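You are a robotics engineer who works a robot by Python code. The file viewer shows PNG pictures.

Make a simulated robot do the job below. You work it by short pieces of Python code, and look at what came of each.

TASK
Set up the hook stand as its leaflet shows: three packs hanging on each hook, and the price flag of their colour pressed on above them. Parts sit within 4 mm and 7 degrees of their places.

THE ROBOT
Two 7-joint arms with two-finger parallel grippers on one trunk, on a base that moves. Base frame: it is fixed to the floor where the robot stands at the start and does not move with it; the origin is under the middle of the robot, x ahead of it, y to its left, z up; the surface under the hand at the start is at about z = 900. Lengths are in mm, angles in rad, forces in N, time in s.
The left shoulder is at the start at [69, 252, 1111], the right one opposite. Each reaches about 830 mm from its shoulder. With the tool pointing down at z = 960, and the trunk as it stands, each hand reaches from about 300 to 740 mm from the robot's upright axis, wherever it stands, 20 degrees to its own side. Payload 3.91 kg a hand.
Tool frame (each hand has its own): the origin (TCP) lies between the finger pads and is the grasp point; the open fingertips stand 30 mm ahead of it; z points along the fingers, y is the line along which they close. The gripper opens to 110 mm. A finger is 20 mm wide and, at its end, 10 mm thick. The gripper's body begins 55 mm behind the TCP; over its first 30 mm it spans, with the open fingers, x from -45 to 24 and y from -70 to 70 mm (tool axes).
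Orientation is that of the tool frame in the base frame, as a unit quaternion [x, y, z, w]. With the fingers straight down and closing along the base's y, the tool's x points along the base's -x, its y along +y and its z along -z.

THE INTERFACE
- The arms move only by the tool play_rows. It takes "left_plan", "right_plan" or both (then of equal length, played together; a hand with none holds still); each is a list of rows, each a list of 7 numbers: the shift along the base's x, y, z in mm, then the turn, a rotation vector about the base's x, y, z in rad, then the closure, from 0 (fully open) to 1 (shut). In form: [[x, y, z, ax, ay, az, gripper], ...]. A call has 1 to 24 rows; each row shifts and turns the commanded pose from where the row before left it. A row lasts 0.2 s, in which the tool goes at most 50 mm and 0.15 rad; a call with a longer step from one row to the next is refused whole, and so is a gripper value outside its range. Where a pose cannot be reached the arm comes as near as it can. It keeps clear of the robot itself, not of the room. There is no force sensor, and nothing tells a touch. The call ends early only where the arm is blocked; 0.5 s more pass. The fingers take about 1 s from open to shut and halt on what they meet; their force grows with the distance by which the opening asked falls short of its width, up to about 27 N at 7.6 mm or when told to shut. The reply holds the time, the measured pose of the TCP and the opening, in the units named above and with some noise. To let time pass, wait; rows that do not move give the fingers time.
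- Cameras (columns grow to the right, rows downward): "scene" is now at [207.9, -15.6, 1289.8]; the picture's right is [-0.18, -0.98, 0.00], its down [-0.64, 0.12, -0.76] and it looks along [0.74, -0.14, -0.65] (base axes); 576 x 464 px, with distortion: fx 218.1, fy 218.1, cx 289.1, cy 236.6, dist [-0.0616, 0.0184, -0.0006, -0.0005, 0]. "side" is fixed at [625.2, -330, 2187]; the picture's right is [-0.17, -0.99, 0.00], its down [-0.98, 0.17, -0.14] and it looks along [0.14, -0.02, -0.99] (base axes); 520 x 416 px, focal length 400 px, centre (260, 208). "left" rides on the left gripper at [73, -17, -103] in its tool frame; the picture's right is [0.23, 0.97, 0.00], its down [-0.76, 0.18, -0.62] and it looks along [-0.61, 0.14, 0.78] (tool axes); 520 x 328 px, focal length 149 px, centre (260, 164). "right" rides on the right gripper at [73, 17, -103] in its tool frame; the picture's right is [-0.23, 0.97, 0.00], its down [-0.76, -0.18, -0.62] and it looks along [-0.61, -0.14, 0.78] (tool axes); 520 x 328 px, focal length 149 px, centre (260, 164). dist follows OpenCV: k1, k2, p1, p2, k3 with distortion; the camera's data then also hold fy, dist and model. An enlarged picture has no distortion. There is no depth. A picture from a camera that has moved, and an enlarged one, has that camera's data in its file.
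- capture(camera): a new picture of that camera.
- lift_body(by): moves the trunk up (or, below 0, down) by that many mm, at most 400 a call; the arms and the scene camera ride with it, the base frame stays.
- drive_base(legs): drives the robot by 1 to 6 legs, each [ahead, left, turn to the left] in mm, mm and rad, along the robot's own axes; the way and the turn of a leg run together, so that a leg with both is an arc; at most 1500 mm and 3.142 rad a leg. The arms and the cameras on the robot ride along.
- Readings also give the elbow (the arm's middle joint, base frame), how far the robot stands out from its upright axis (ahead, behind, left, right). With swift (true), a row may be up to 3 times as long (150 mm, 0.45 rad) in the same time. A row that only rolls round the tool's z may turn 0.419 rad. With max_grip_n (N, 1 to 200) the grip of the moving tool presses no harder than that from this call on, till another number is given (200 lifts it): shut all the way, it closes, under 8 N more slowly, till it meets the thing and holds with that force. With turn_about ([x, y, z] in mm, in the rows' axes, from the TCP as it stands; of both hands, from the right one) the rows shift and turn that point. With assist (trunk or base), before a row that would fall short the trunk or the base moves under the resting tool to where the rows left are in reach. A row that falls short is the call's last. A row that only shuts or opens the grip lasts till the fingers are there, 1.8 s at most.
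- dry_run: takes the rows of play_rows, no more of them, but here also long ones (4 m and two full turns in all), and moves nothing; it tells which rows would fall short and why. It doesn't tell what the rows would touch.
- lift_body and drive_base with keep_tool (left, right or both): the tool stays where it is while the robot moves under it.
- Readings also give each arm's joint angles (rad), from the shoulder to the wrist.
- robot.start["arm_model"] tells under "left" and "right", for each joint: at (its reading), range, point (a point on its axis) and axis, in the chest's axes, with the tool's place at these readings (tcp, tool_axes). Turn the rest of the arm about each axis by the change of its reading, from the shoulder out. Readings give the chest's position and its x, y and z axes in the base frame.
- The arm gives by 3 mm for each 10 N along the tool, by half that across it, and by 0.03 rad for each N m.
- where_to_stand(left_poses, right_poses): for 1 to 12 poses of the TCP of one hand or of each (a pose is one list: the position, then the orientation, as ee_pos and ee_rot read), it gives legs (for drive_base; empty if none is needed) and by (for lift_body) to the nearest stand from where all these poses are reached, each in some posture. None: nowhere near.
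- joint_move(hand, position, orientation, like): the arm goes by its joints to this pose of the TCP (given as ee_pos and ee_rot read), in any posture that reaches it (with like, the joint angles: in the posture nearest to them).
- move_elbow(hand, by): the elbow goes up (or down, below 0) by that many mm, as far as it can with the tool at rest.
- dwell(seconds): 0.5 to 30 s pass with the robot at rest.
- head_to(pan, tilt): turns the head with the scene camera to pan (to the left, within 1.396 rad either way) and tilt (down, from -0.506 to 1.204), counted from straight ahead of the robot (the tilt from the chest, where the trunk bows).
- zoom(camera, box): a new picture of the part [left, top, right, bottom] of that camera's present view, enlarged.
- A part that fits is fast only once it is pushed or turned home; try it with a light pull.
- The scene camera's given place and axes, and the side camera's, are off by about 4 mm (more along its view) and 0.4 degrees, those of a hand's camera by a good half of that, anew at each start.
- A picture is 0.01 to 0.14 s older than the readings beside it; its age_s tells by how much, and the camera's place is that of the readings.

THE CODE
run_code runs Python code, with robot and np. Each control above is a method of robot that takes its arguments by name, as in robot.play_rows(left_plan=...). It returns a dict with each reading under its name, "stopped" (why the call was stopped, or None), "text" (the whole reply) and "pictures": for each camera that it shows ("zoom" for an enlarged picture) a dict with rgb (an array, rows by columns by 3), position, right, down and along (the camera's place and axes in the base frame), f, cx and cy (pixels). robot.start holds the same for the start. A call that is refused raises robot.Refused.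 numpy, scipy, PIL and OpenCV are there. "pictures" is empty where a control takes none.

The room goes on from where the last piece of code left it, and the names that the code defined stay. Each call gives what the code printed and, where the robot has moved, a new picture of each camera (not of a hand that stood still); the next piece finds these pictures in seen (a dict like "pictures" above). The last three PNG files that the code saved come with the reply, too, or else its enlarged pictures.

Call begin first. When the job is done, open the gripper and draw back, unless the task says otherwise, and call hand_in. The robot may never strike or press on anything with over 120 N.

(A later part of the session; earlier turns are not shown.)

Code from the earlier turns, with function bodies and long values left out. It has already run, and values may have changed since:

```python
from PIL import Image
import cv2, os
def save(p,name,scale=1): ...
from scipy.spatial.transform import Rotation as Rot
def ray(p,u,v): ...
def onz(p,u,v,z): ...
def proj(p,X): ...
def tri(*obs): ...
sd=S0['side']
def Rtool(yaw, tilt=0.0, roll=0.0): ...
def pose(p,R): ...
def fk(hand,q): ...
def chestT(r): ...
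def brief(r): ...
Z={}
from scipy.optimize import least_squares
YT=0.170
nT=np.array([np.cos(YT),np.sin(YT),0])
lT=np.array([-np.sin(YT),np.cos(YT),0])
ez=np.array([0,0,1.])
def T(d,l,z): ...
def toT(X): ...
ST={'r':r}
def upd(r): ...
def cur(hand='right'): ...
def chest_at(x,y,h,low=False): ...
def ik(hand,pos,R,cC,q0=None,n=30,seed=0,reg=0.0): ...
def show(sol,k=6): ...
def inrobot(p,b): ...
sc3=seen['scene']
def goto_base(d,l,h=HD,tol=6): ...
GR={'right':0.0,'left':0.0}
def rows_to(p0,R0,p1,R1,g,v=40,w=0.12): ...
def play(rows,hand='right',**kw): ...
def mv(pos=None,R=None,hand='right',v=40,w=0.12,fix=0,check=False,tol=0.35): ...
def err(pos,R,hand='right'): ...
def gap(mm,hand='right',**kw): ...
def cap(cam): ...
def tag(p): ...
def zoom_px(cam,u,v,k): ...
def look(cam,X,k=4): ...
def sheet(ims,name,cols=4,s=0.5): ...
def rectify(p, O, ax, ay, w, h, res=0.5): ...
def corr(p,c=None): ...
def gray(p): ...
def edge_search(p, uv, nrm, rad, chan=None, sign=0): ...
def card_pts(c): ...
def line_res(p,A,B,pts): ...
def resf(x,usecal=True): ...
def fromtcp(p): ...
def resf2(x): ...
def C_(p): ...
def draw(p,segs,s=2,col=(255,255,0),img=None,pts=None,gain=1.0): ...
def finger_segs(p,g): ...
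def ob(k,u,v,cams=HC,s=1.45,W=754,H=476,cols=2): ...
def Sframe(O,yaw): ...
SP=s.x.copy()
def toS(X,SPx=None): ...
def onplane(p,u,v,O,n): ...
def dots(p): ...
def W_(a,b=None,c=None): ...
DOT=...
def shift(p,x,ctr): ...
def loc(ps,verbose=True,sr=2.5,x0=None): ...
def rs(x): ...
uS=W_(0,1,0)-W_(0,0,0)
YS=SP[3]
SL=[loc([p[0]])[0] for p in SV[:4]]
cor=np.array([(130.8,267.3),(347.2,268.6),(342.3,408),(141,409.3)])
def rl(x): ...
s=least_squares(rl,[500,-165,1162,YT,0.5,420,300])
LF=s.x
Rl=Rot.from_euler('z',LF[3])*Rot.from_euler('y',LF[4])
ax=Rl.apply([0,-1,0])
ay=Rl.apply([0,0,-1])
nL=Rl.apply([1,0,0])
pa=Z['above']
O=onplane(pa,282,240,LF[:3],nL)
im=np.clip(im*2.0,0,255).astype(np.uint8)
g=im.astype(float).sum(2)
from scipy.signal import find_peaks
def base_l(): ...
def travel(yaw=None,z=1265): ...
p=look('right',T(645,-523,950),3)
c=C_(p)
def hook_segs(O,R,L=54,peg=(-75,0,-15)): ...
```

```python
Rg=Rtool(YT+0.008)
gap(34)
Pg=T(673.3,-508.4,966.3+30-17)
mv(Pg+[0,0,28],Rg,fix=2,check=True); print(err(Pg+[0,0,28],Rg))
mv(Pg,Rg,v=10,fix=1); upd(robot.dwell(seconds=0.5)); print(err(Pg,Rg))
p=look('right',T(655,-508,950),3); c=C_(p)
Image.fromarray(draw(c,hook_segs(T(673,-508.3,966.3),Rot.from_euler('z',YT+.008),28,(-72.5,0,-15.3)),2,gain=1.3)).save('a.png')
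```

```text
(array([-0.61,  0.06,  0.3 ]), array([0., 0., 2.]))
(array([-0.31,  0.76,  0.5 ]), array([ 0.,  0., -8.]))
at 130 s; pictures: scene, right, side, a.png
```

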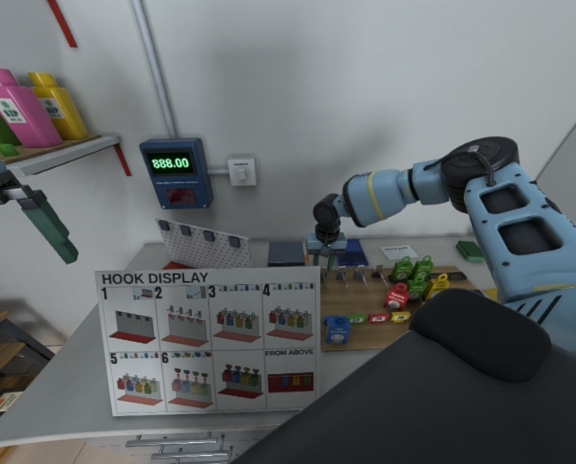

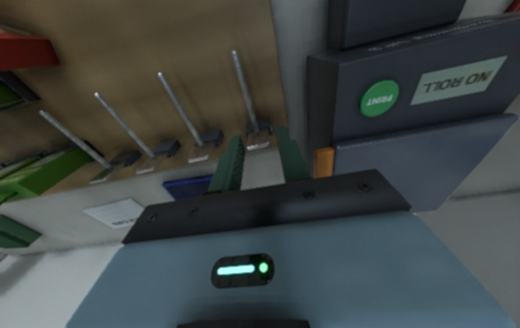

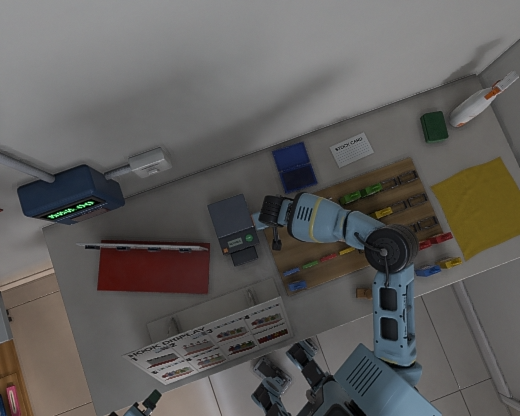

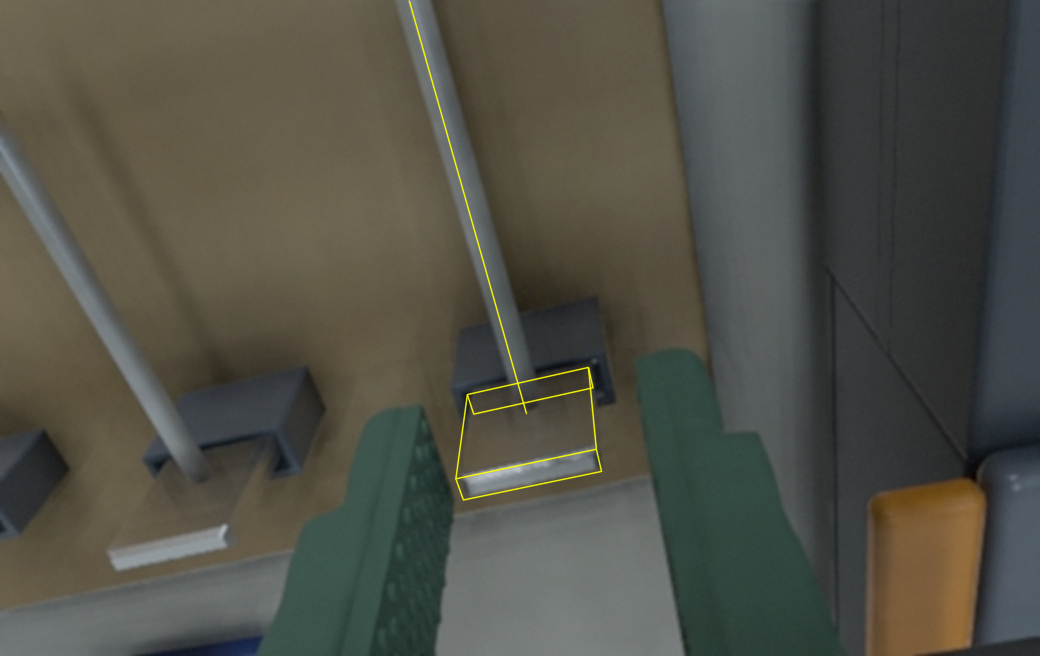

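```python
print(gap(24)); print(gap(0,max_grip_n=200)); print(err(Pg,Rg))
P,R=cur(); mv(P+[0,0,12],v=6); mv(P+[0,0,45],v=15); upd(robot.dwell(seconds=0.5))
print(ST['r']['right_finger_gap'])
P,R=cur()
p=look('right',P+R.apply([25,0,35]),2.6); c=C_(p)
ph=look('scene',P+R.apply([25,0,35]),6)
sheet([draw(c,[],1.8,gain=1.3),draw(ph,[],1.3,gain=1.3)],'a.png',2,1)
```

```text
23.4
21.2
(array([-0.21,  0.46,  0.5 ]), array([ 0.,  0., -8.]))
21.2
at 133 s; pictures: scene, right, side, a.png
```

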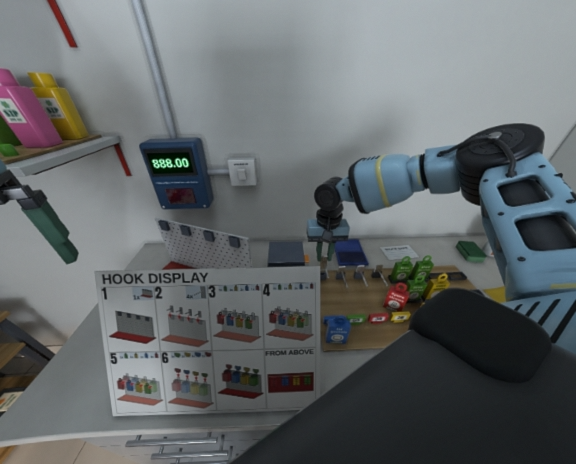

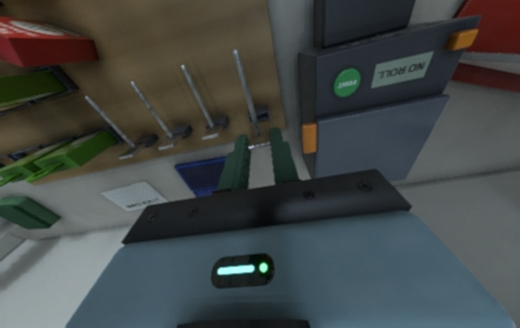

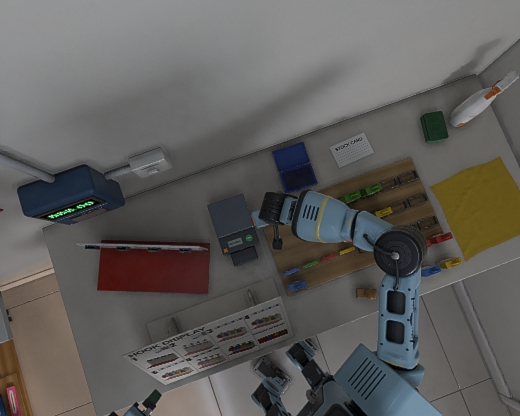

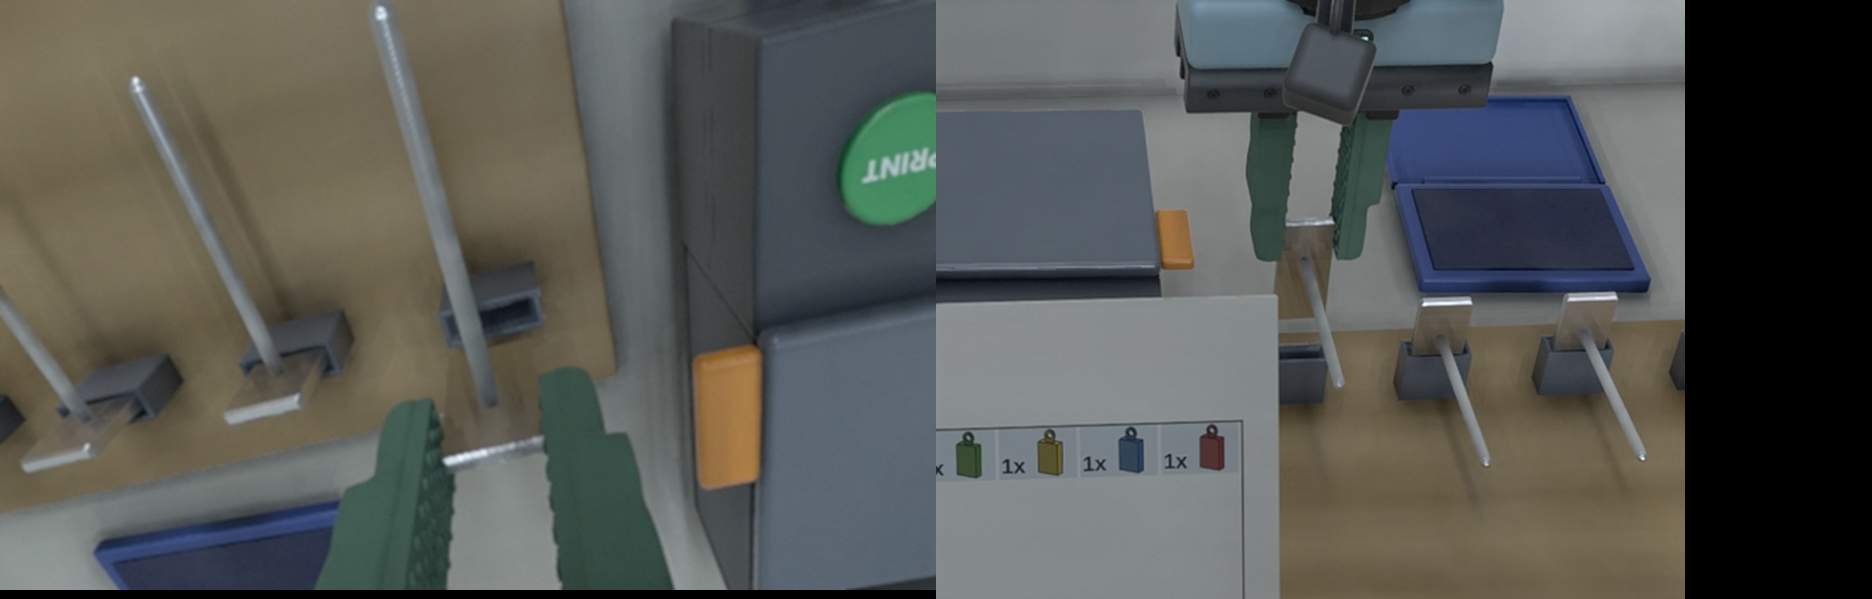

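```python
travel()
goto_base(60,85)
upd(robot.head_to(pan=-0.6,tilt=0.45))
Rs=Rtool(YS)
mv(W_(-5.4,43,150),Rs,check=True)
mv(W_(-5.4,43,67+14),Rs,v=20,fix=1); upd(robot.dwell(seconds=0.5))
def views_at(X,kh=3.2,Xh=None):
    P,R=cur()
    p1=look('right',X if Xh is None else Xh,kh); p2=look('scene',X,6)
    return loc([p1])[0],loc([p2],sr=8)[0]
c1,c2=views_at(W_(-5.4,43,0),2.6,W_(-25,43,20))
def crop(c,img,X,w,h,s):
    u,v=proj(c,X)[0]*s; x0=int(np.clip(u-w/2,0,img.shape[1]-w)); y0=int(np.clip(v-h/2,0,img.shape[0]-h)); return img[y0:y0+h,x0:x0+w],(x0,y0)
i1,o1=crop(c1,draw(c1,[],3,gain=1.4),W_(-28,43,30),600,900,3); i2,o2=crop(c2,draw(c2,[],5,gain=1.4),W_(-25,43,25),700,900,5)
sheet([i1,i2],'a.png',2,1); print(o1,o2,toS(c1['tcp'][0]))
brief(ST['r'])
```

```text
base T [53.7 82.1] hd 0.508 stopped None t 140.3
 loc n [31] rms px 0.10 dS [0.02 0.31 1.08] rot [ 0.9 -2.3 -0.6]
 loc n [109] rms px 0.14 dS [ 3.41  3.17 -1.49] rot [-1.8 -2.3  5. ]
(454, 42) (1112, 614) [-5.59 43.88 82.04]
t 145.2 stop None base [38.9, 90.3, 0.678] chest [35.8, 87.4, 1253.1] trunk [-502.0, 12.0]
 R [732.3, 39.2, 1174.3] [0.102, 0.995, 0.001, 0.001] gap 21.0 q [-0.658, 2.269, 0.674, 1.262, 2.086, -1.454, 1.035] elb [508.7, -170.1, 1387.0]
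 L [271.1, 455.7, 1302.2] [-0.333, 0.943, 0.0, 0.001] gap 110.0 q [2.053, 0.518, -1.234, 1.66, -1.23, 2.016, -1.876] elb [28.5, 583.3, 1352.1]
at 145 s; pictures: scene, right, left, side, a.png
```

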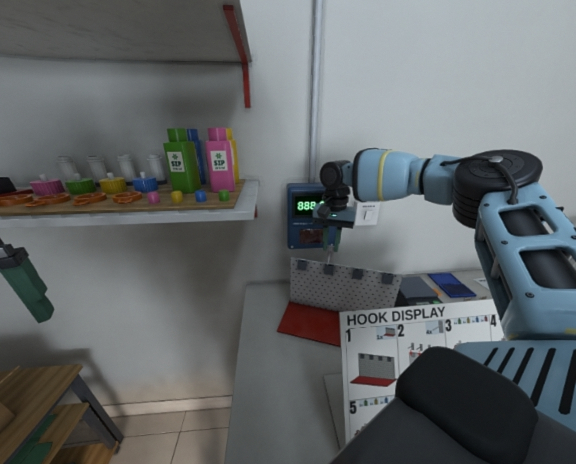

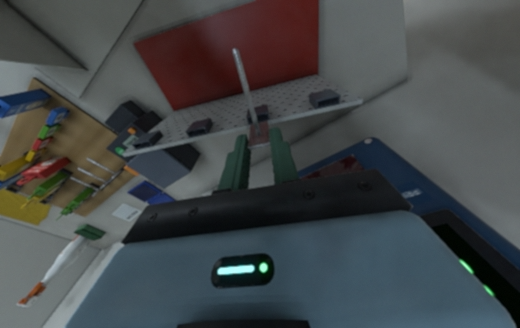

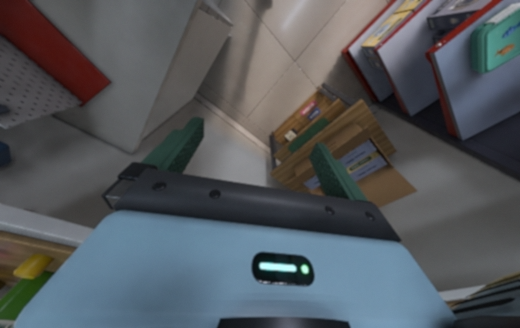

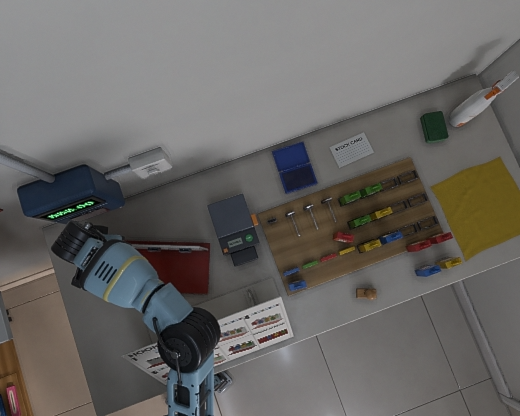

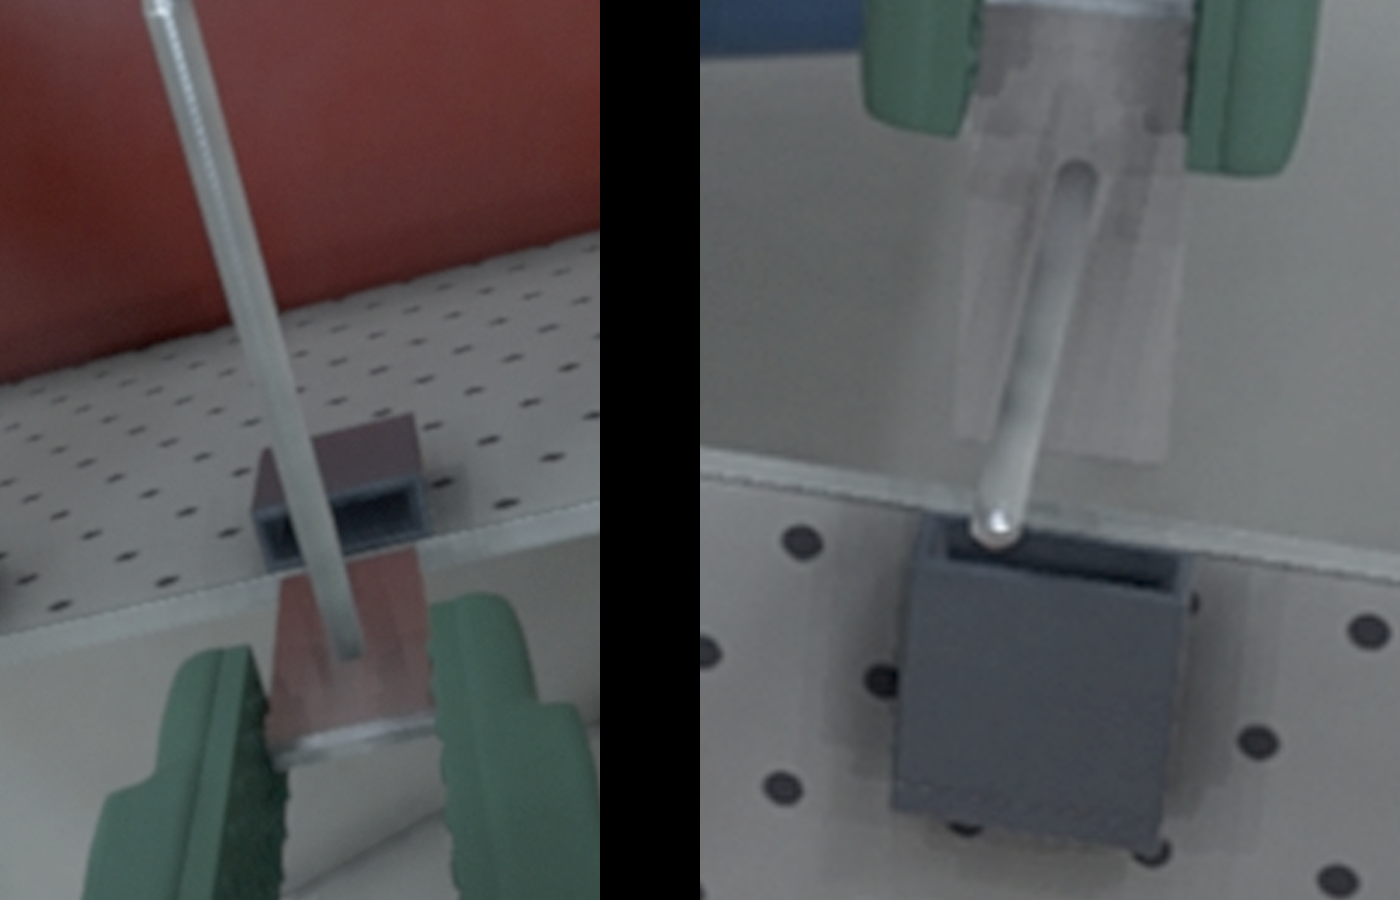

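```python
def t2(a,b,s1=3,s2=5,w1=700): 
    X,e=tri((c1,(a[0]+o1[0])/s1,(a[1]+o1[1])/s1),(c2,(b[0]-w1+o2[0])/s2,(b[1]+o2[1])/s2)); return X,e
Pt,Rt=c1['tcp']
for n,a,b in [('botR',(280,577),(1168,463)),('botL',(417,546),(955,436)),('root',(346,648),(1078,181)),('tip',(167,10),(997,523)),('topC',(353,729),(1086,12))]:
    X,e=t2(a,b); print(n,toS(X),e,'tool',Rt.inv().apply(X-Pt))
```

```text
botR [-4.3  32.49 12.88] [0.21, 0.21] tool [ -1.01 -11.6   69.13]
botL [-4.02 54.55 12.1 ] [0.09, 0.09] tool [-1.28 10.46 69.98]
root [-6.76 44.08 46.21] [0.04, 0.04] tool [ 1.32  0.09 35.82]
tip [-76.52  43.48  48.13] [0.02, 0.02] tool [71.07 -0.54 33.62]
topC [-5.73 44.85 65.19] [0.18, 0.18] tool [ 0.2   0.92 16.85]
at 145 s; pictures: none, as the robot has not moved
```

```python
RS=lambda: Rot.from_euler('z',SP[3])
def set_held(c,O_S,rv_S):
    Pt,Rt=c['tcp']; ST['held']=(Rt.inv().apply(W_(O_S)-Pt),Rt.inv()*RS()*Rot.from_rotvec(rv_S)); print(' held',ST['held'][0],(ST['held'][1]*Rot.from_quat([0,1,0,0]).inv()).as_rotvec()*1000)
def set_off(c):
    P,R=cur(); ST['off']=(c['tcp'][0]-P,c['tcp'][1]*R.inv())
def part_now():
    P,R=cur(); P=P+ST['off'][0]; R=ST['off'][1]*R; t,Rh=ST['held']
    return toS(P+R.apply(t)),(RS().inv()*R*Rh).as_rotvec()
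def tcp_for(O_S,rv=(0,0,0)):
    t,Rh=ST['held']; R=RS()*Rot.from_rotvec(rv)*Rh.inv(); P=W_(O_S)-R.apply(t)
    return P-ST['off'][0],ST['off'][1].inv()*R
def goto_part(O_S,rv=(0,0,0),v=10,fix=3,tol=0.5,rtol=0.008,check=False):
    P,R=tcp_for(O_S,rv); mv(P,R,v=v,w=0.06,check=check)
    for k in range(fix):
        o,w=part_now(); e=np.array(O_S)-o; ew=np.array(rv)-w
        if np.abs(e[:2]).max()<tol and abs(e[2])<2*tol and np.abs(ew).max()<rtol: break
        if np.abs(ew).max()<rtol: mv(cur()[0]+RS().apply(e)*0.8)
        else:
            p0,R0=cur(); Rn=Rot.from_rotvec(0.7*(R*R0.inv()).as_rotvec())*R0; t=ST['held'][0]
            mv(p0+R0.apply(t)-Rn.apply(t)+RS().apply(e)*0.8,Rn)
    o,w=part_now(); print(' part',o,(w*1000).round(0),'n',k if fix else 0)
set_off(c1); set_held(c1,(-4.15+2,43.5,12.6),(-0.02,-0.07,0.009))
goto_part((-5.4,43,3))
def hookS(O,rv,L=53):
    R=RS()*Rot.from_rotvec(rv); return hook_segs(W_(O)+R.apply([0,0,L]),R,L,(-71.5,0,-19+6.8))[:-1]+[(W_(O)+R.apply([-2,0,34]),W_(O)+R.apply([-71.5,0,40.8]))]
def show_hook(u,ov=True):
    global c1,c2,o1,o2
    upd(robot.dwell(seconds=0.5))
    c1,c2=views_at(W_(-5.4,u,0),2.6,W_(-25,u,20)); set_off(c1); o,w=part_now(); print(' part(vision)',o,(w*1000).round(0))
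    S=hookS(o,w); P_=[a for s_ in S[4:8] for a in s_[:1]][:2]+list(S[-1])
    i1,o1=crop(c1,draw(c1,[],3,gain=1.4,pts=P_ if ov else None),W_(o+[-22,0,22]),450,820,3); i2,o2=crop(c2,draw(c2,[],4,gain=1.4,pts=P_ if ov else None),W_(o+[-12,0,18]),450,620,4)
    sheet([i1,i2],'a.png',2,1)
show_hook(43)
```

```text
held [-3.16 -0.59 69.45] [ 23.01 -65.89  -9.83]
 part [-5.96 42.96  3.43] [-1. -4.  1.] n 2
 loc n [26] rms px 0.10 dS [0.02 0.45 0.38] rot [ 3.2 -1.7 -0.6]
 loc n [110] rms px 0.14 dS [ 3.32  3.13 -1.52] rot [-1.7 -2.4  5.1]
 part(vision) [-5.91 43.29  2.93] [ 2. -3.  1.]
at 148 s; pictures: scene, right, side, a.png
```

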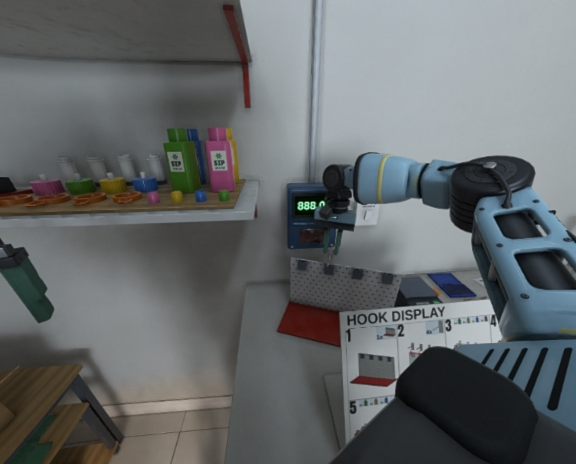

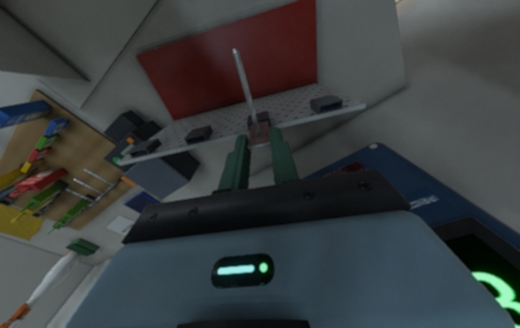

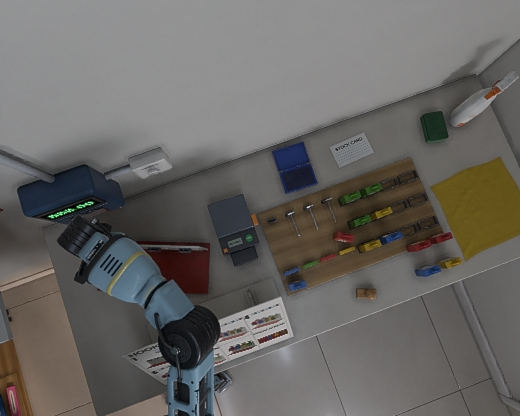

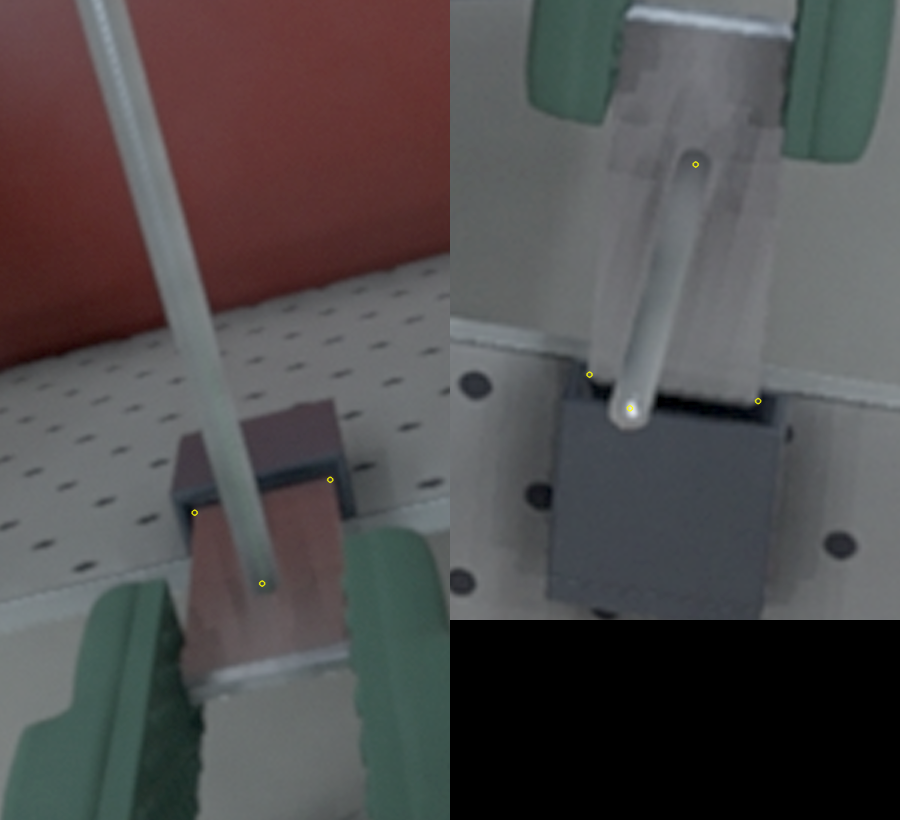

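```python
def step(d,n=1,rv=(0,0,0)):
    d=RS().apply(np.array(d,float))/n; w=RS().apply(np.array(rv,float))/n
    play([[*map(float,d),*map(float,w),GR['right']]]*n)
def descend(steps,lag=2.0):
    z0=part_now()[0][2]; tot=0
    for k,s_ in enumerate(steps):
        step([0,0,-s_],max(1,int(np.ceil(s_/3)))); tot+=s_
        o,w=part_now(); print('  cmd z %.1f'%(z0-tot),'part',o,(w*1000).round(0),ST['r']['right_finger_gap'])
        if o[2]-(z0-tot)>lag: print('  stalled'); return True
    return False
step([0.4,-0.2,0])
descend([4,4,6,6,5,3])
show_hook(43)
```

```text
cmd z -1.1 part [-5.35 42.08 -0.07] [ 2. -3.  1.] 21.0
  cmd z -5.1 part [-4.38 41.91 -3.97] [ 4. -3.  1.] 21.0
  cmd z -11.1 part [ -5.32  43.92 -10.77] [ 2. -3.  1.] 21.0
  cmd z -17.1 part [ -4.53  43.1  -16.67] [ 4. -3.  1.] 21.0
  cmd z -22.1 part [ -6.09  42.27 -21.77] [ 4. -3.  1.] 21.0
  cmd z -25.1 part [ -4.37  42.79 -24.27] [ 2. -3.  1.] 21.0
 loc n [39] rms px 0.13 dS [-1.03  0.4  -0.29] rot [ 4.  -2.3 -0.4]
 loc n [109] rms px 0.03 dS [ 3.26  3.13 -1.55] rot [-1.7 -2.5  5.1]
 part(vision) [ -5.47  42.67 -25.14] [ 3. -4.  1.]
at 153 s; pictures: scene, right, side, a.png
```

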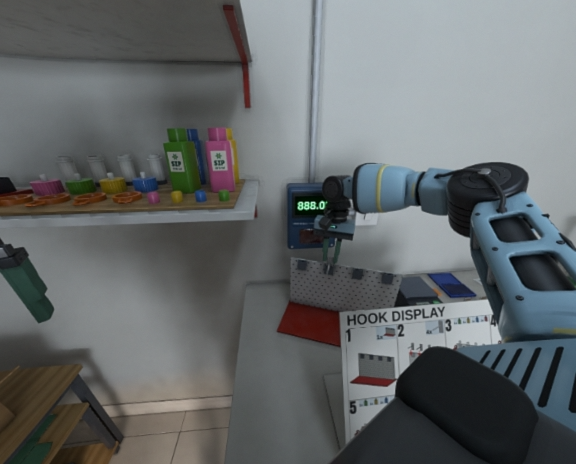

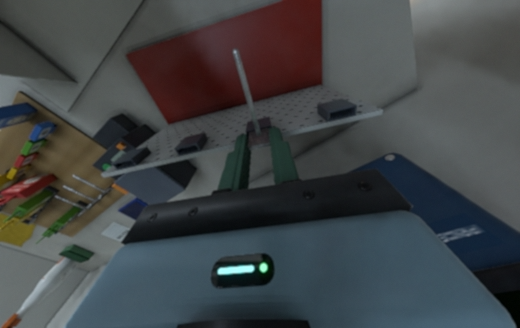

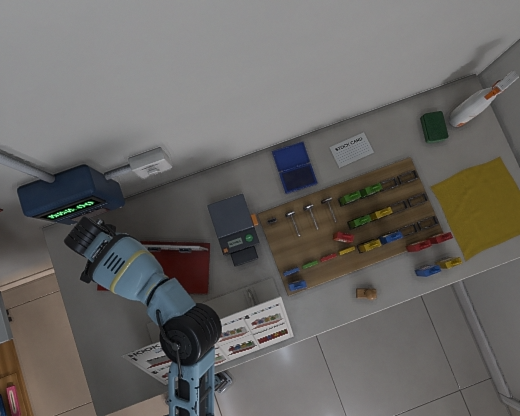

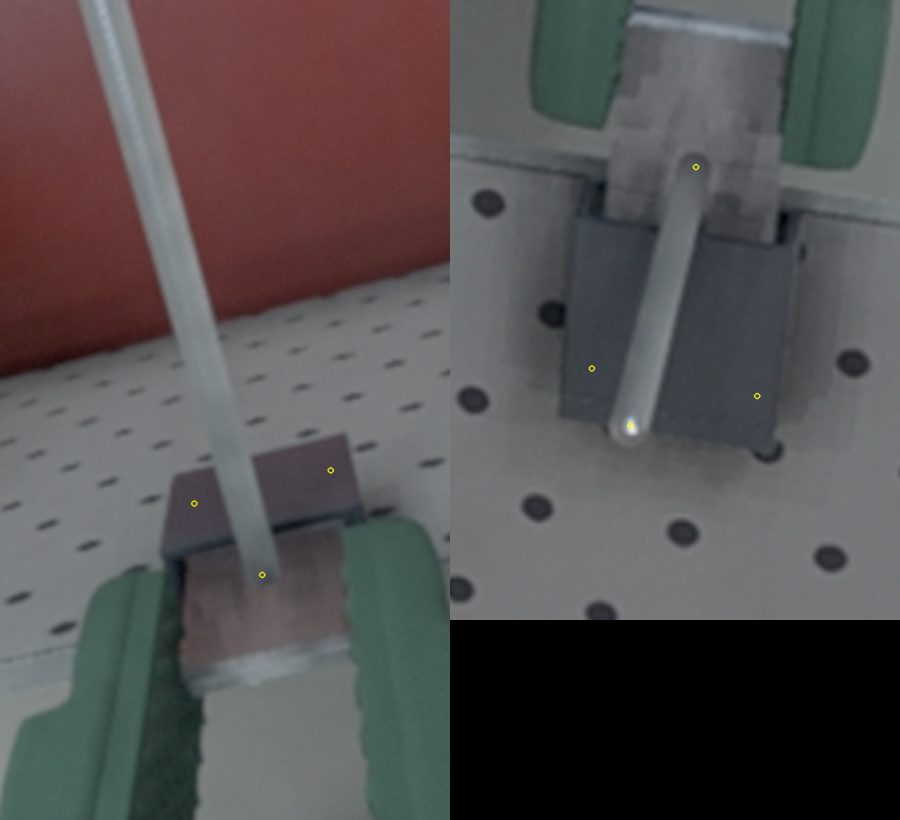

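```python
descend([2,2,2,2],lag=3.5)
show_hook(43)
```

```text
cmd z -27.1 part [ -5.78  42.2  -26.54] [ 3. -4.  1.] 21.0
  cmd z -29.1 part [ -5.78  42.2  -26.64] [ 3. -4.  1.] 21.0
  cmd z -31.1 part [ -5.77  42.44 -26.74] [ 5. -5.  5.] 21.0
  stalled
 loc n [40] rms px 0.11 dS [-0.77  0.97 -0.02] rot [ 0.4 -3.4 -4.5]
 loc n [108] rms px 0.02 dS [ 3.27  3.06 -1.53] rot [-1.8 -2.5  5. ]
 part(vision) [ -5.54  42.83 -26.47] [ 1. -7.  1.]
at 155 s; pictures: scene, side, a.png
```

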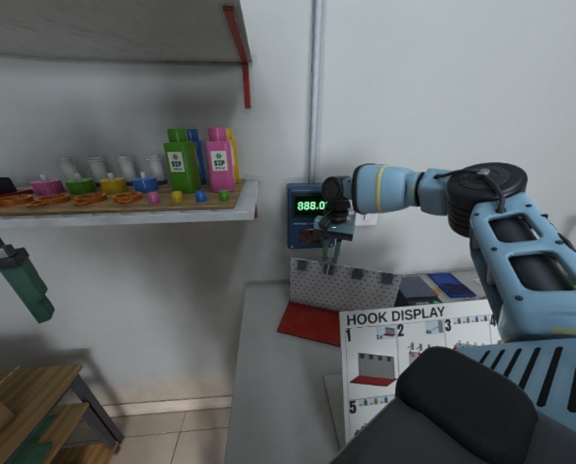

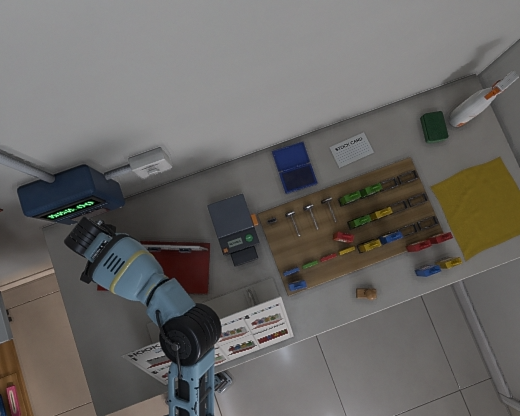

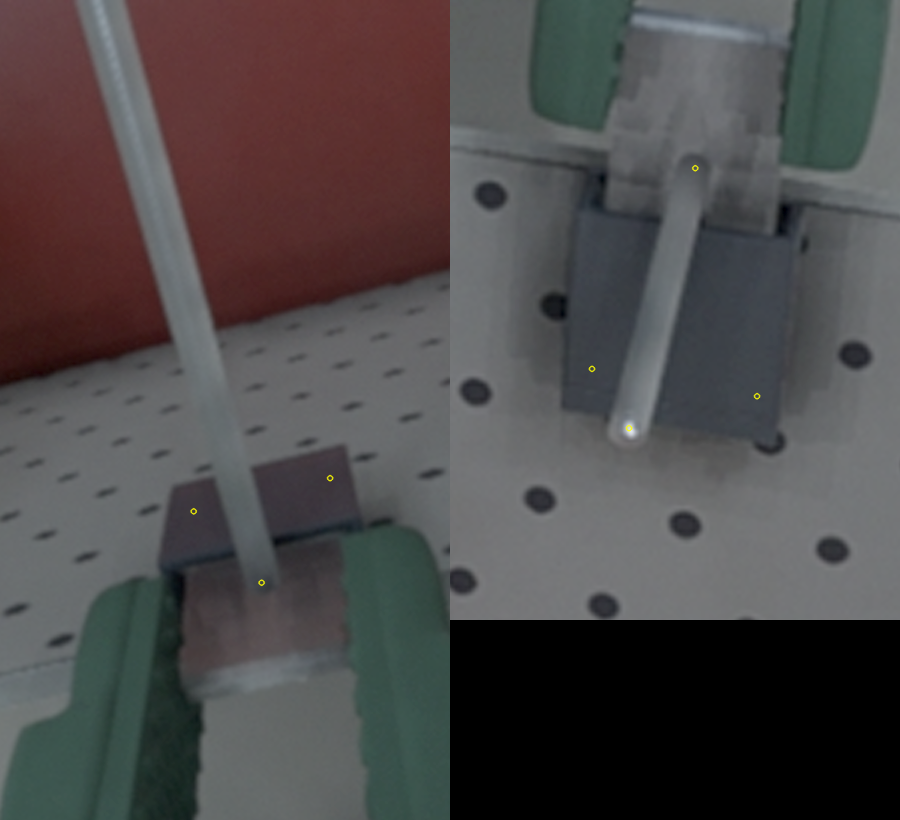

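```python
im=rectify(SL[2],W_(-10.7,-43,-15),-uS,-ez,40,44,0.1); im1=np.clip(im*2.2,0,255).astype(np.uint8)
im=rectify(c2,W_(-10.7,43,-15),-uS,-ez,40,44,0.1); im2=np.clip(im*2.2,0,255).astype(np.uint8)
for im in(im1,im2):
    for t_ in range(0,440,10): im[t_,:6 if (t_-70)%50 else 18]=(255,255,0)
sheet([im1,im2],'b.png',2,1)
descend([2,2],lag=9)
show_hook(43)
```

```text
cmd z -28.5 part [ -5.43  42.67 -26.47] [-3. -7. -3.] 21.0
  cmd z -30.5 part [ -5.36  42.8  -26.47] [ -0. -11.  -1.] 21.0
 loc n [37] rms px 0.13 dS [-0.83  0.91 -0.05] rot [ 2.  -1.8 -0.2]
 loc n [109] rms px 0.03 dS [ 3.44  3.1  -1.34] rot [-1.7 -2.   4.9]
 part(vision) [ -5.56  42.98 -26.5 ] [ 3. -9.  1.]
at 156 s; pictures: scene, side, b.png, a.png
```

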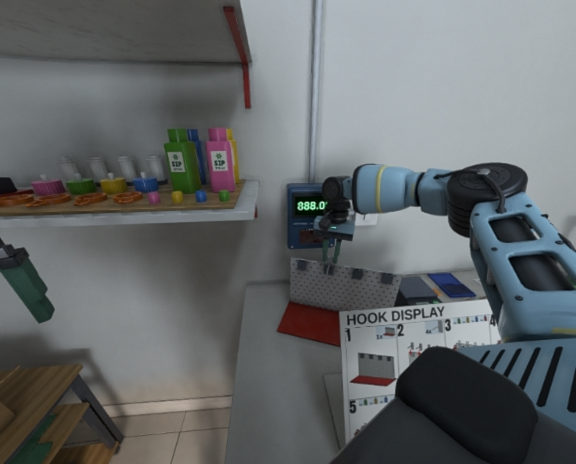

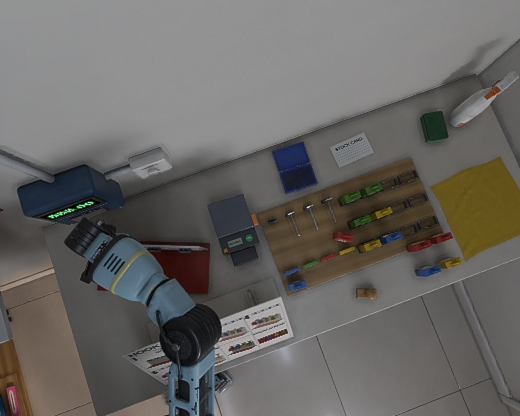

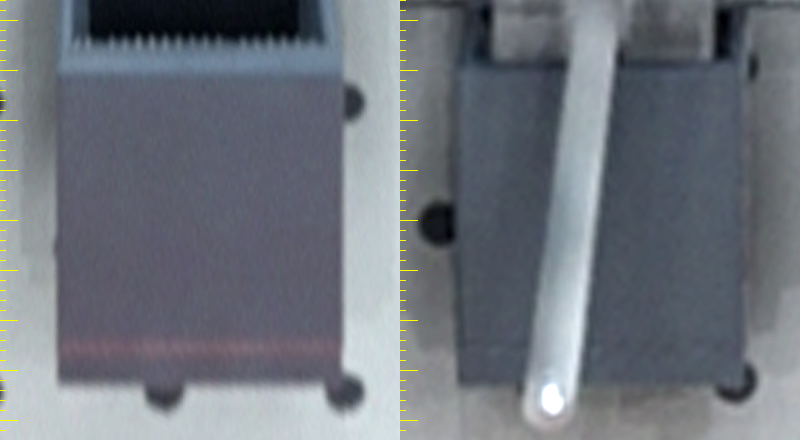

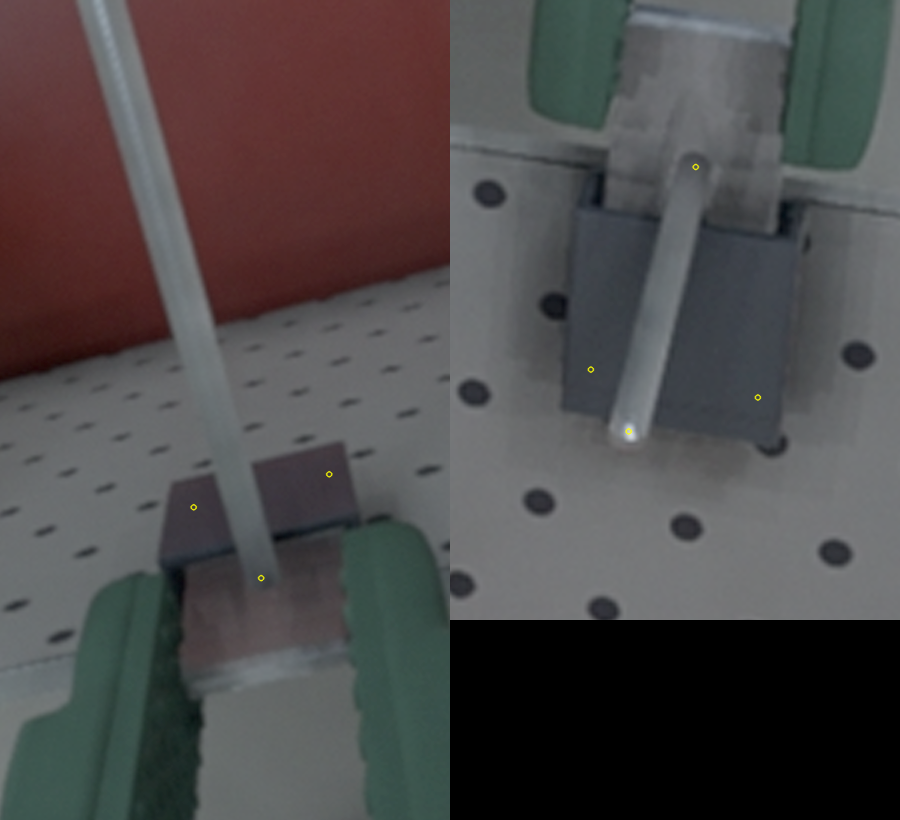

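```python
tot=0
for s_ in (3,2,2,1.5,1.5,1):
    step([0,0,s_]); tot+=s_; o,w=part_now(); print(tot,o,(w*1000).round(0))
    if o[2]>-25.3: break
show_hook(43)
```

```text
3 [ -5.84  42.96 -26.5 ] [ 3. -5.  1.]
5 [ -5.74  42.98 -26.4 ] [ 3. -5.  1.]
7 [ -5.8   43.08 -26.4 ] [ 3. -3.  1.]
8.5 [ -5.91  42.83 -26.3 ] [ 0. -1.  1.]
10.0 [ -5.43  43.26 -24.9 ] [ 3. -3.  1.]
 loc n [40] rms px 0.10 dS [-1.13  0.52  0.21] rot [ 1.9 -3.2 -0.5]
 loc n [109] rms px 0.03 dS [ 3.22  3.13 -1.57] rot [-1.7 -2.5  5. ]
 part(vision) [ -5.51  42.78 -24.44] [ 2. -4.  1.]
at 159 s; pictures: scene, side, a.png
```

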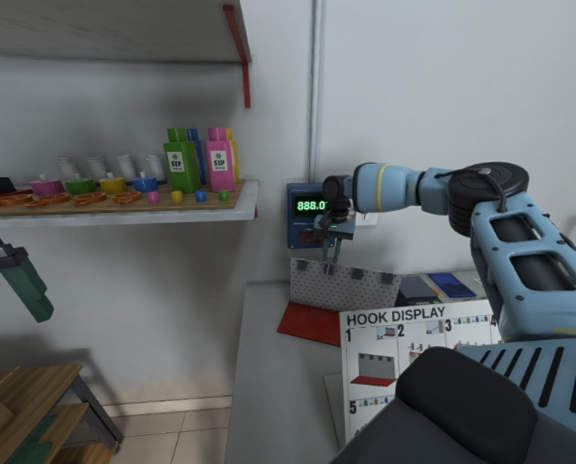

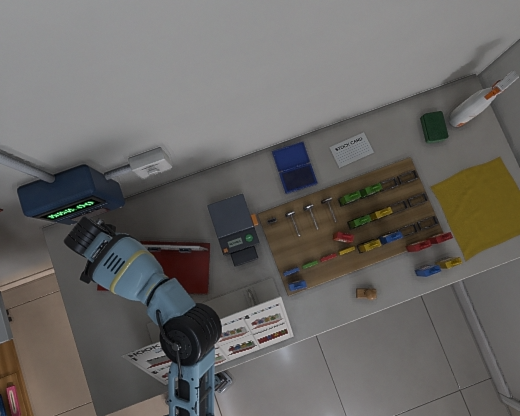

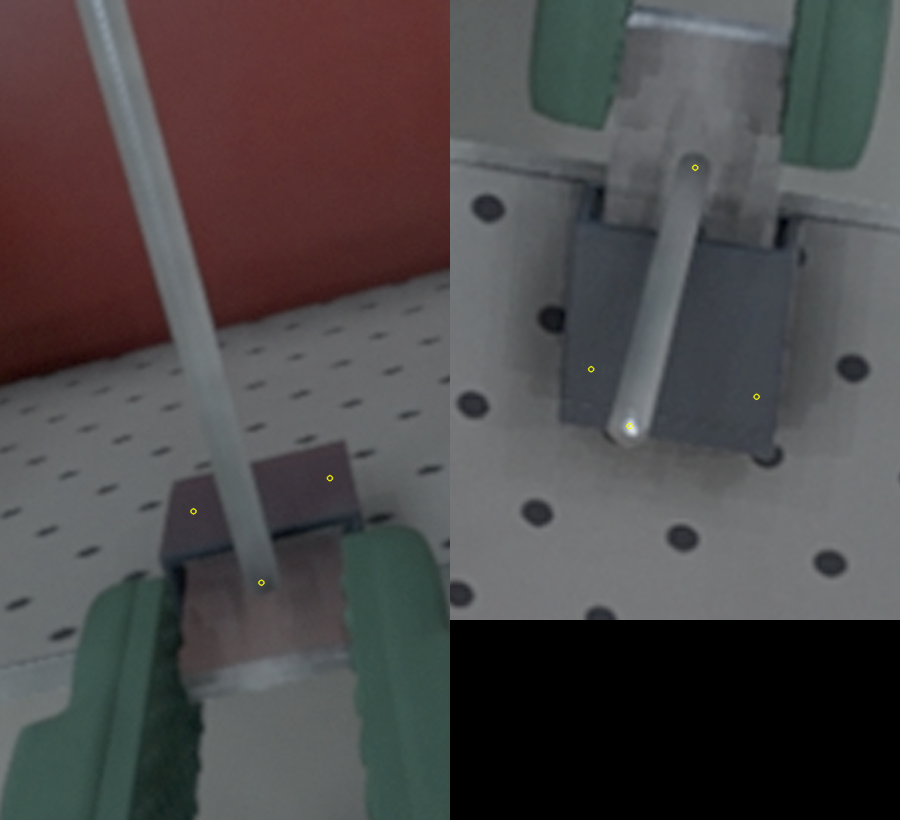

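```python
descend([3,3],lag=9)
step([0,0,3.5])
gap(32); 
P,R=cur(); mv(P+[0,0,30],v=10); upd(robot.dwell(seconds=0.5))
c1,c2=views_at(W_(-5.4,43,0),2.6,W_(-25,43,5))
o,w=np.array([-5.4,43,-26.5]),np.zeros(3)
S=hookS(o,w); P_=[a for s_ in S[0:4] for a in s_[:1]][:2]+list(S[-1])
i1,o1=crop(c1,draw(c1,[],3,gain=1.4,pts=P_),W_(o+[-30,0,32]),450,820,3); i2,o2=crop(c2,draw(c2,[],4,gain=1.4,pts=P_),W_(o+[-12,0,28]),450,620,4)
sheet([i1,i2],'a.png',2,1)
```

```text
cmd z -27.4 part [ -6.77  41.5  -25.24] [ 2. -4.  1.] 21.0
  cmd z -30.4 part [ -6.7   41.45 -25.25] [ 1. -9.  3.] 21.0
 loc n [25] rms px 0.11 dS [0.51 1.03 0.02] rot [-0.8 -1.6 -0.5]
 loc n [109] rms px 0.03 dS [ 3.27  3.11 -1.57] rot [-1.7 -2.5  5.1]
at 163 s; pictures: scene, right, side, a.png
```

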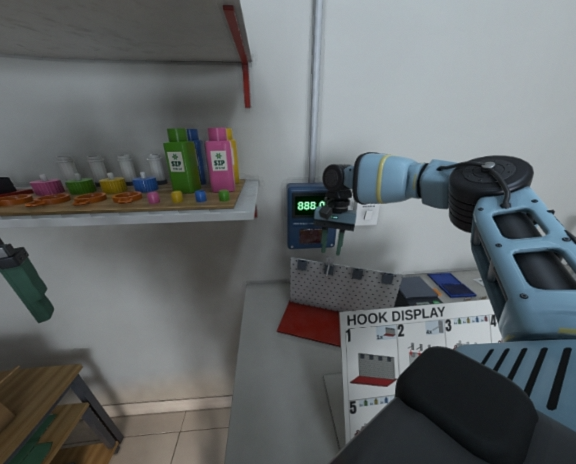

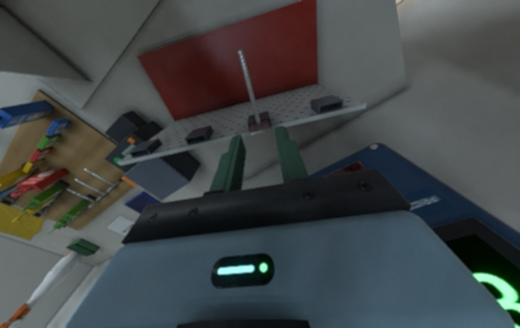

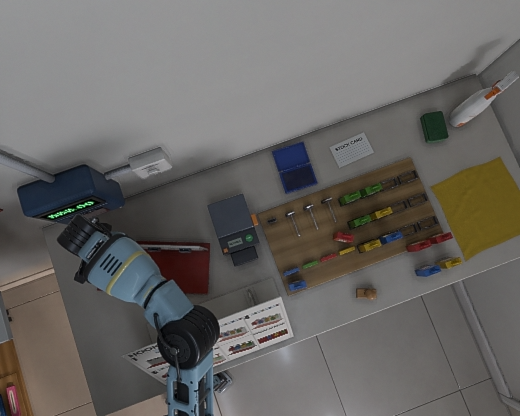

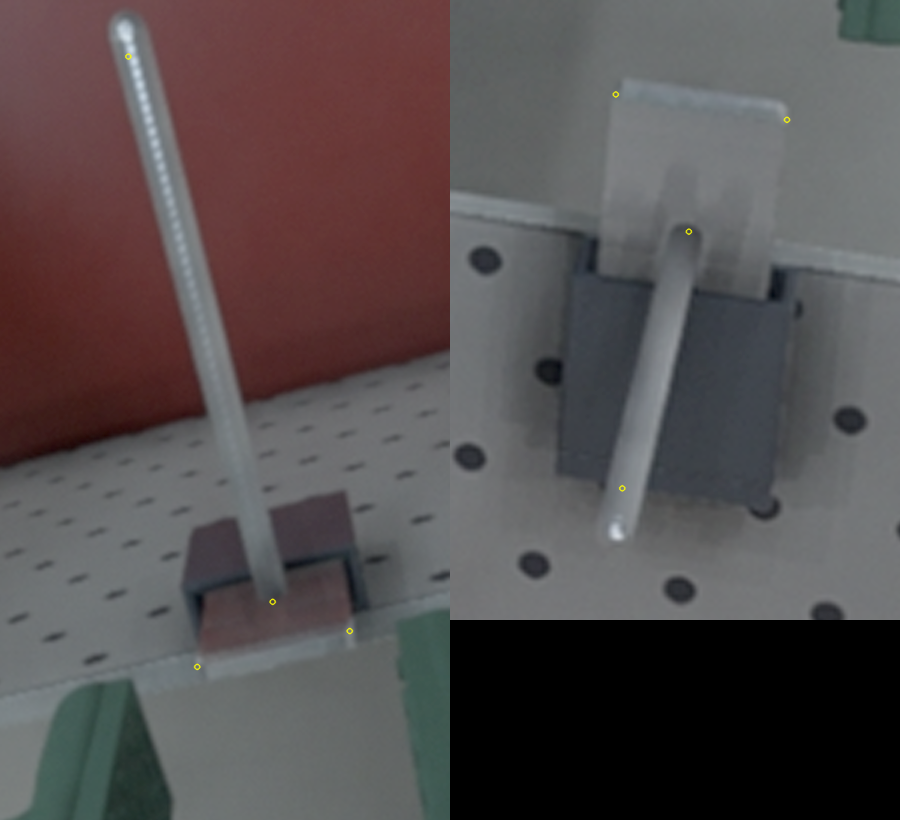

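```python
X,e=t2((123,24),(616,531),3,4,450); print('tip',toS(X),e)
X,e=t2((279,654),(704,99),3,4,450); print('top',toS(X),e)
def find_hook(l0,show=True):
    p=look('right',T(640,l0,950),3); c=C_(p); res=0.2
    im=rectify(c,T(630,l0,950.6),-lT,-nT,40,90,res).astype(float)
    m=(im[...,2]/np.maximum(im[...,0],1))>0.9
    n,lab,st,ce=cv2.connectedComponentsWithStats(m.astype(np.uint8)); 
    i=1+np.argmax(st[1:,3]); m=lab==i
    rows=np.nonzero(m.any(1))[0]; tipr=rows.max()
    rr=np.arange(tipr-230,tipr-25); cc=np.array([np.nonzero(m[r_])[0].mean()+0.5 for r_ in rr])
    a,b=np.polyfit(rr+0.5,cc,1)
    dtip=630+45-(tipr+1)*res; f=lambda d: l0+20-(a*((675-d)/res)+b)*res
    d=dtip+73.2; yaw=(f(670)-f(600))/70
    print(' tip d %.1f plate d %.1f l %.1f yaw %.3f w %.1f'%(dtip,d,f(d),yaw,m[rr].sum(1).mean()*res))
    if show: Image.fromarray(draw(c,hook_segs(T(d,f(d),965),Rot.from_euler('z',YT+yaw),28,(-72.5,0,-14.4)),1.3,gain=1.3)).save('a.png')
    return d,f(d),yaw
def hover_hook(k):
    l0=-508.3-61*k
    travel(); goto_base(55,-400-20*k); gap(34)
    mv(T(660,l0,1100),Rtool(YT),check=True)
    mv(T(665,l0,1022),Rtool(YT),check=True); upd(robot.dwell(seconds=0.5))
    return find_hook(l0)
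hk=hover_hook(1)
```

```text
tip [-80.2   43.    10.44] [0.0, 0.0]
top [-6.67 43.25 27.21] [0.48, 0.48]
base T [  53.4 -421.6] hd 0.502 stopped None t 169.0
 tip d 600.0 plate d 673.2 l -570.5 yaw 0.013 w 4.2
at 173 s; pictures: scene, right, left, side, a.png
```

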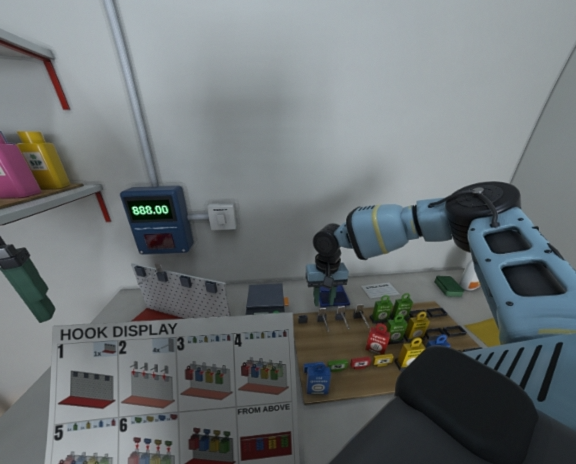

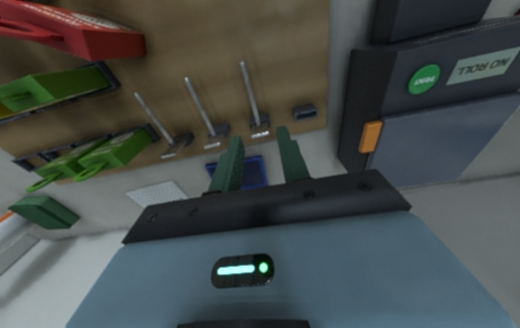

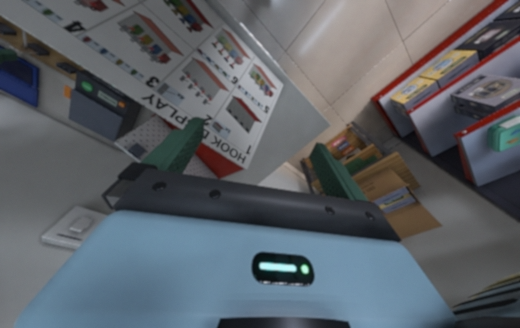

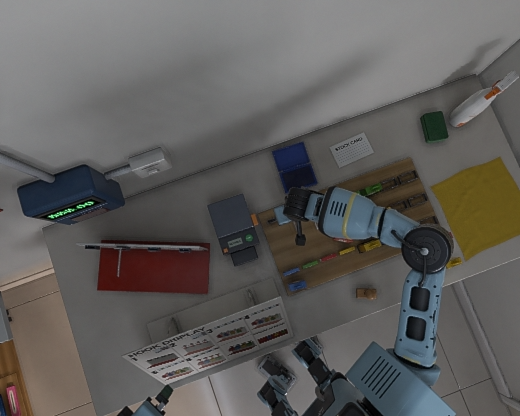

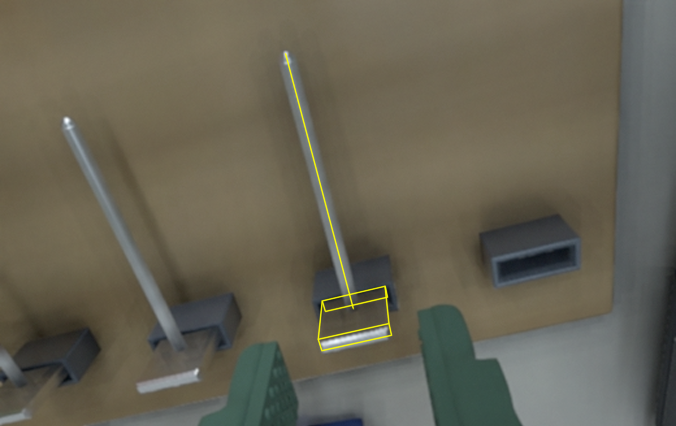

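```python
def pick_hook(hk,tilt=0.2):
    d,l,yaw=hk; Rg=Rtool(YT+yaw,tilt); Pg=T(d,l,965.5)-Rg.apply([0,0,12])
    mv(Pg+[0,0,30],Rg,fix=1,check=True); mv(Pg,Rg,v=10,fix=1); print(err(Pg,Rg))
    gap(24); print('gap',gap(0))
    P,R=cur(); mv(P+[0,0,12],v=6); mv(P+[0,0,50],v=15); print('gap',ST['r']['right_finger_gap'])
pick_hook(hk)
Z['s3']=look('scene',onplane(seen['scene'],205,370,LF[:3],nL),6)
P,R=cur(); mv([P[0],P[1],1200]); mv(T(610,-640,1300),Rtool(YT,0.2),check=True)
try:
    mv(T(520,-620,1440),Rtool(YT+0.9,0.2),check=True)
except RuntimeError as e: print(e)
upd(robot.head_to(pan=-0.9,tilt=0.1))
P,R=cur(); ph=look('scene',P+R.apply([10,0,50]),6)
sheet([draw(ph,[],1.5,gain=1.4),draw(Z['s3'],[],1.5,gain=1.5)],'a.png',2,1)
print(ph['position'],P); brief(ST['r'])
```

```text
(array([-0.87, -1.38,  0.04]), array([ 6., -3.,  1.]))
gap 21.0
gap 21.0
[ 231.  -412.1 1499.5] [ 617.5 -523.1 1440.9]
t 184.3 stop None base [124.0, -406.7, 0.672] chest [116.0, -410.3, 1253.6] trunk [-505.0, 10.0]
 R [617.5, -523.1, 1440.9] [-0.508, 0.856, 0.05, 0.085] gap 21.0 q [0.11, 2.162, 0.752, 1.606, 2.279, -1.906, 0.084] elb [477.1, -784.8, 1449.8]
 L [355.2, -40.9, 1302.0] [-0.33, 0.944, 0.001, 0.001] gap 110.0 q [2.04, 0.518, -1.239, 1.656, -1.236, 2.011, -1.883] elb [109.8, 86.1, 1350.4]
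at 184 s; pictures: scene, right, side, a.png
```

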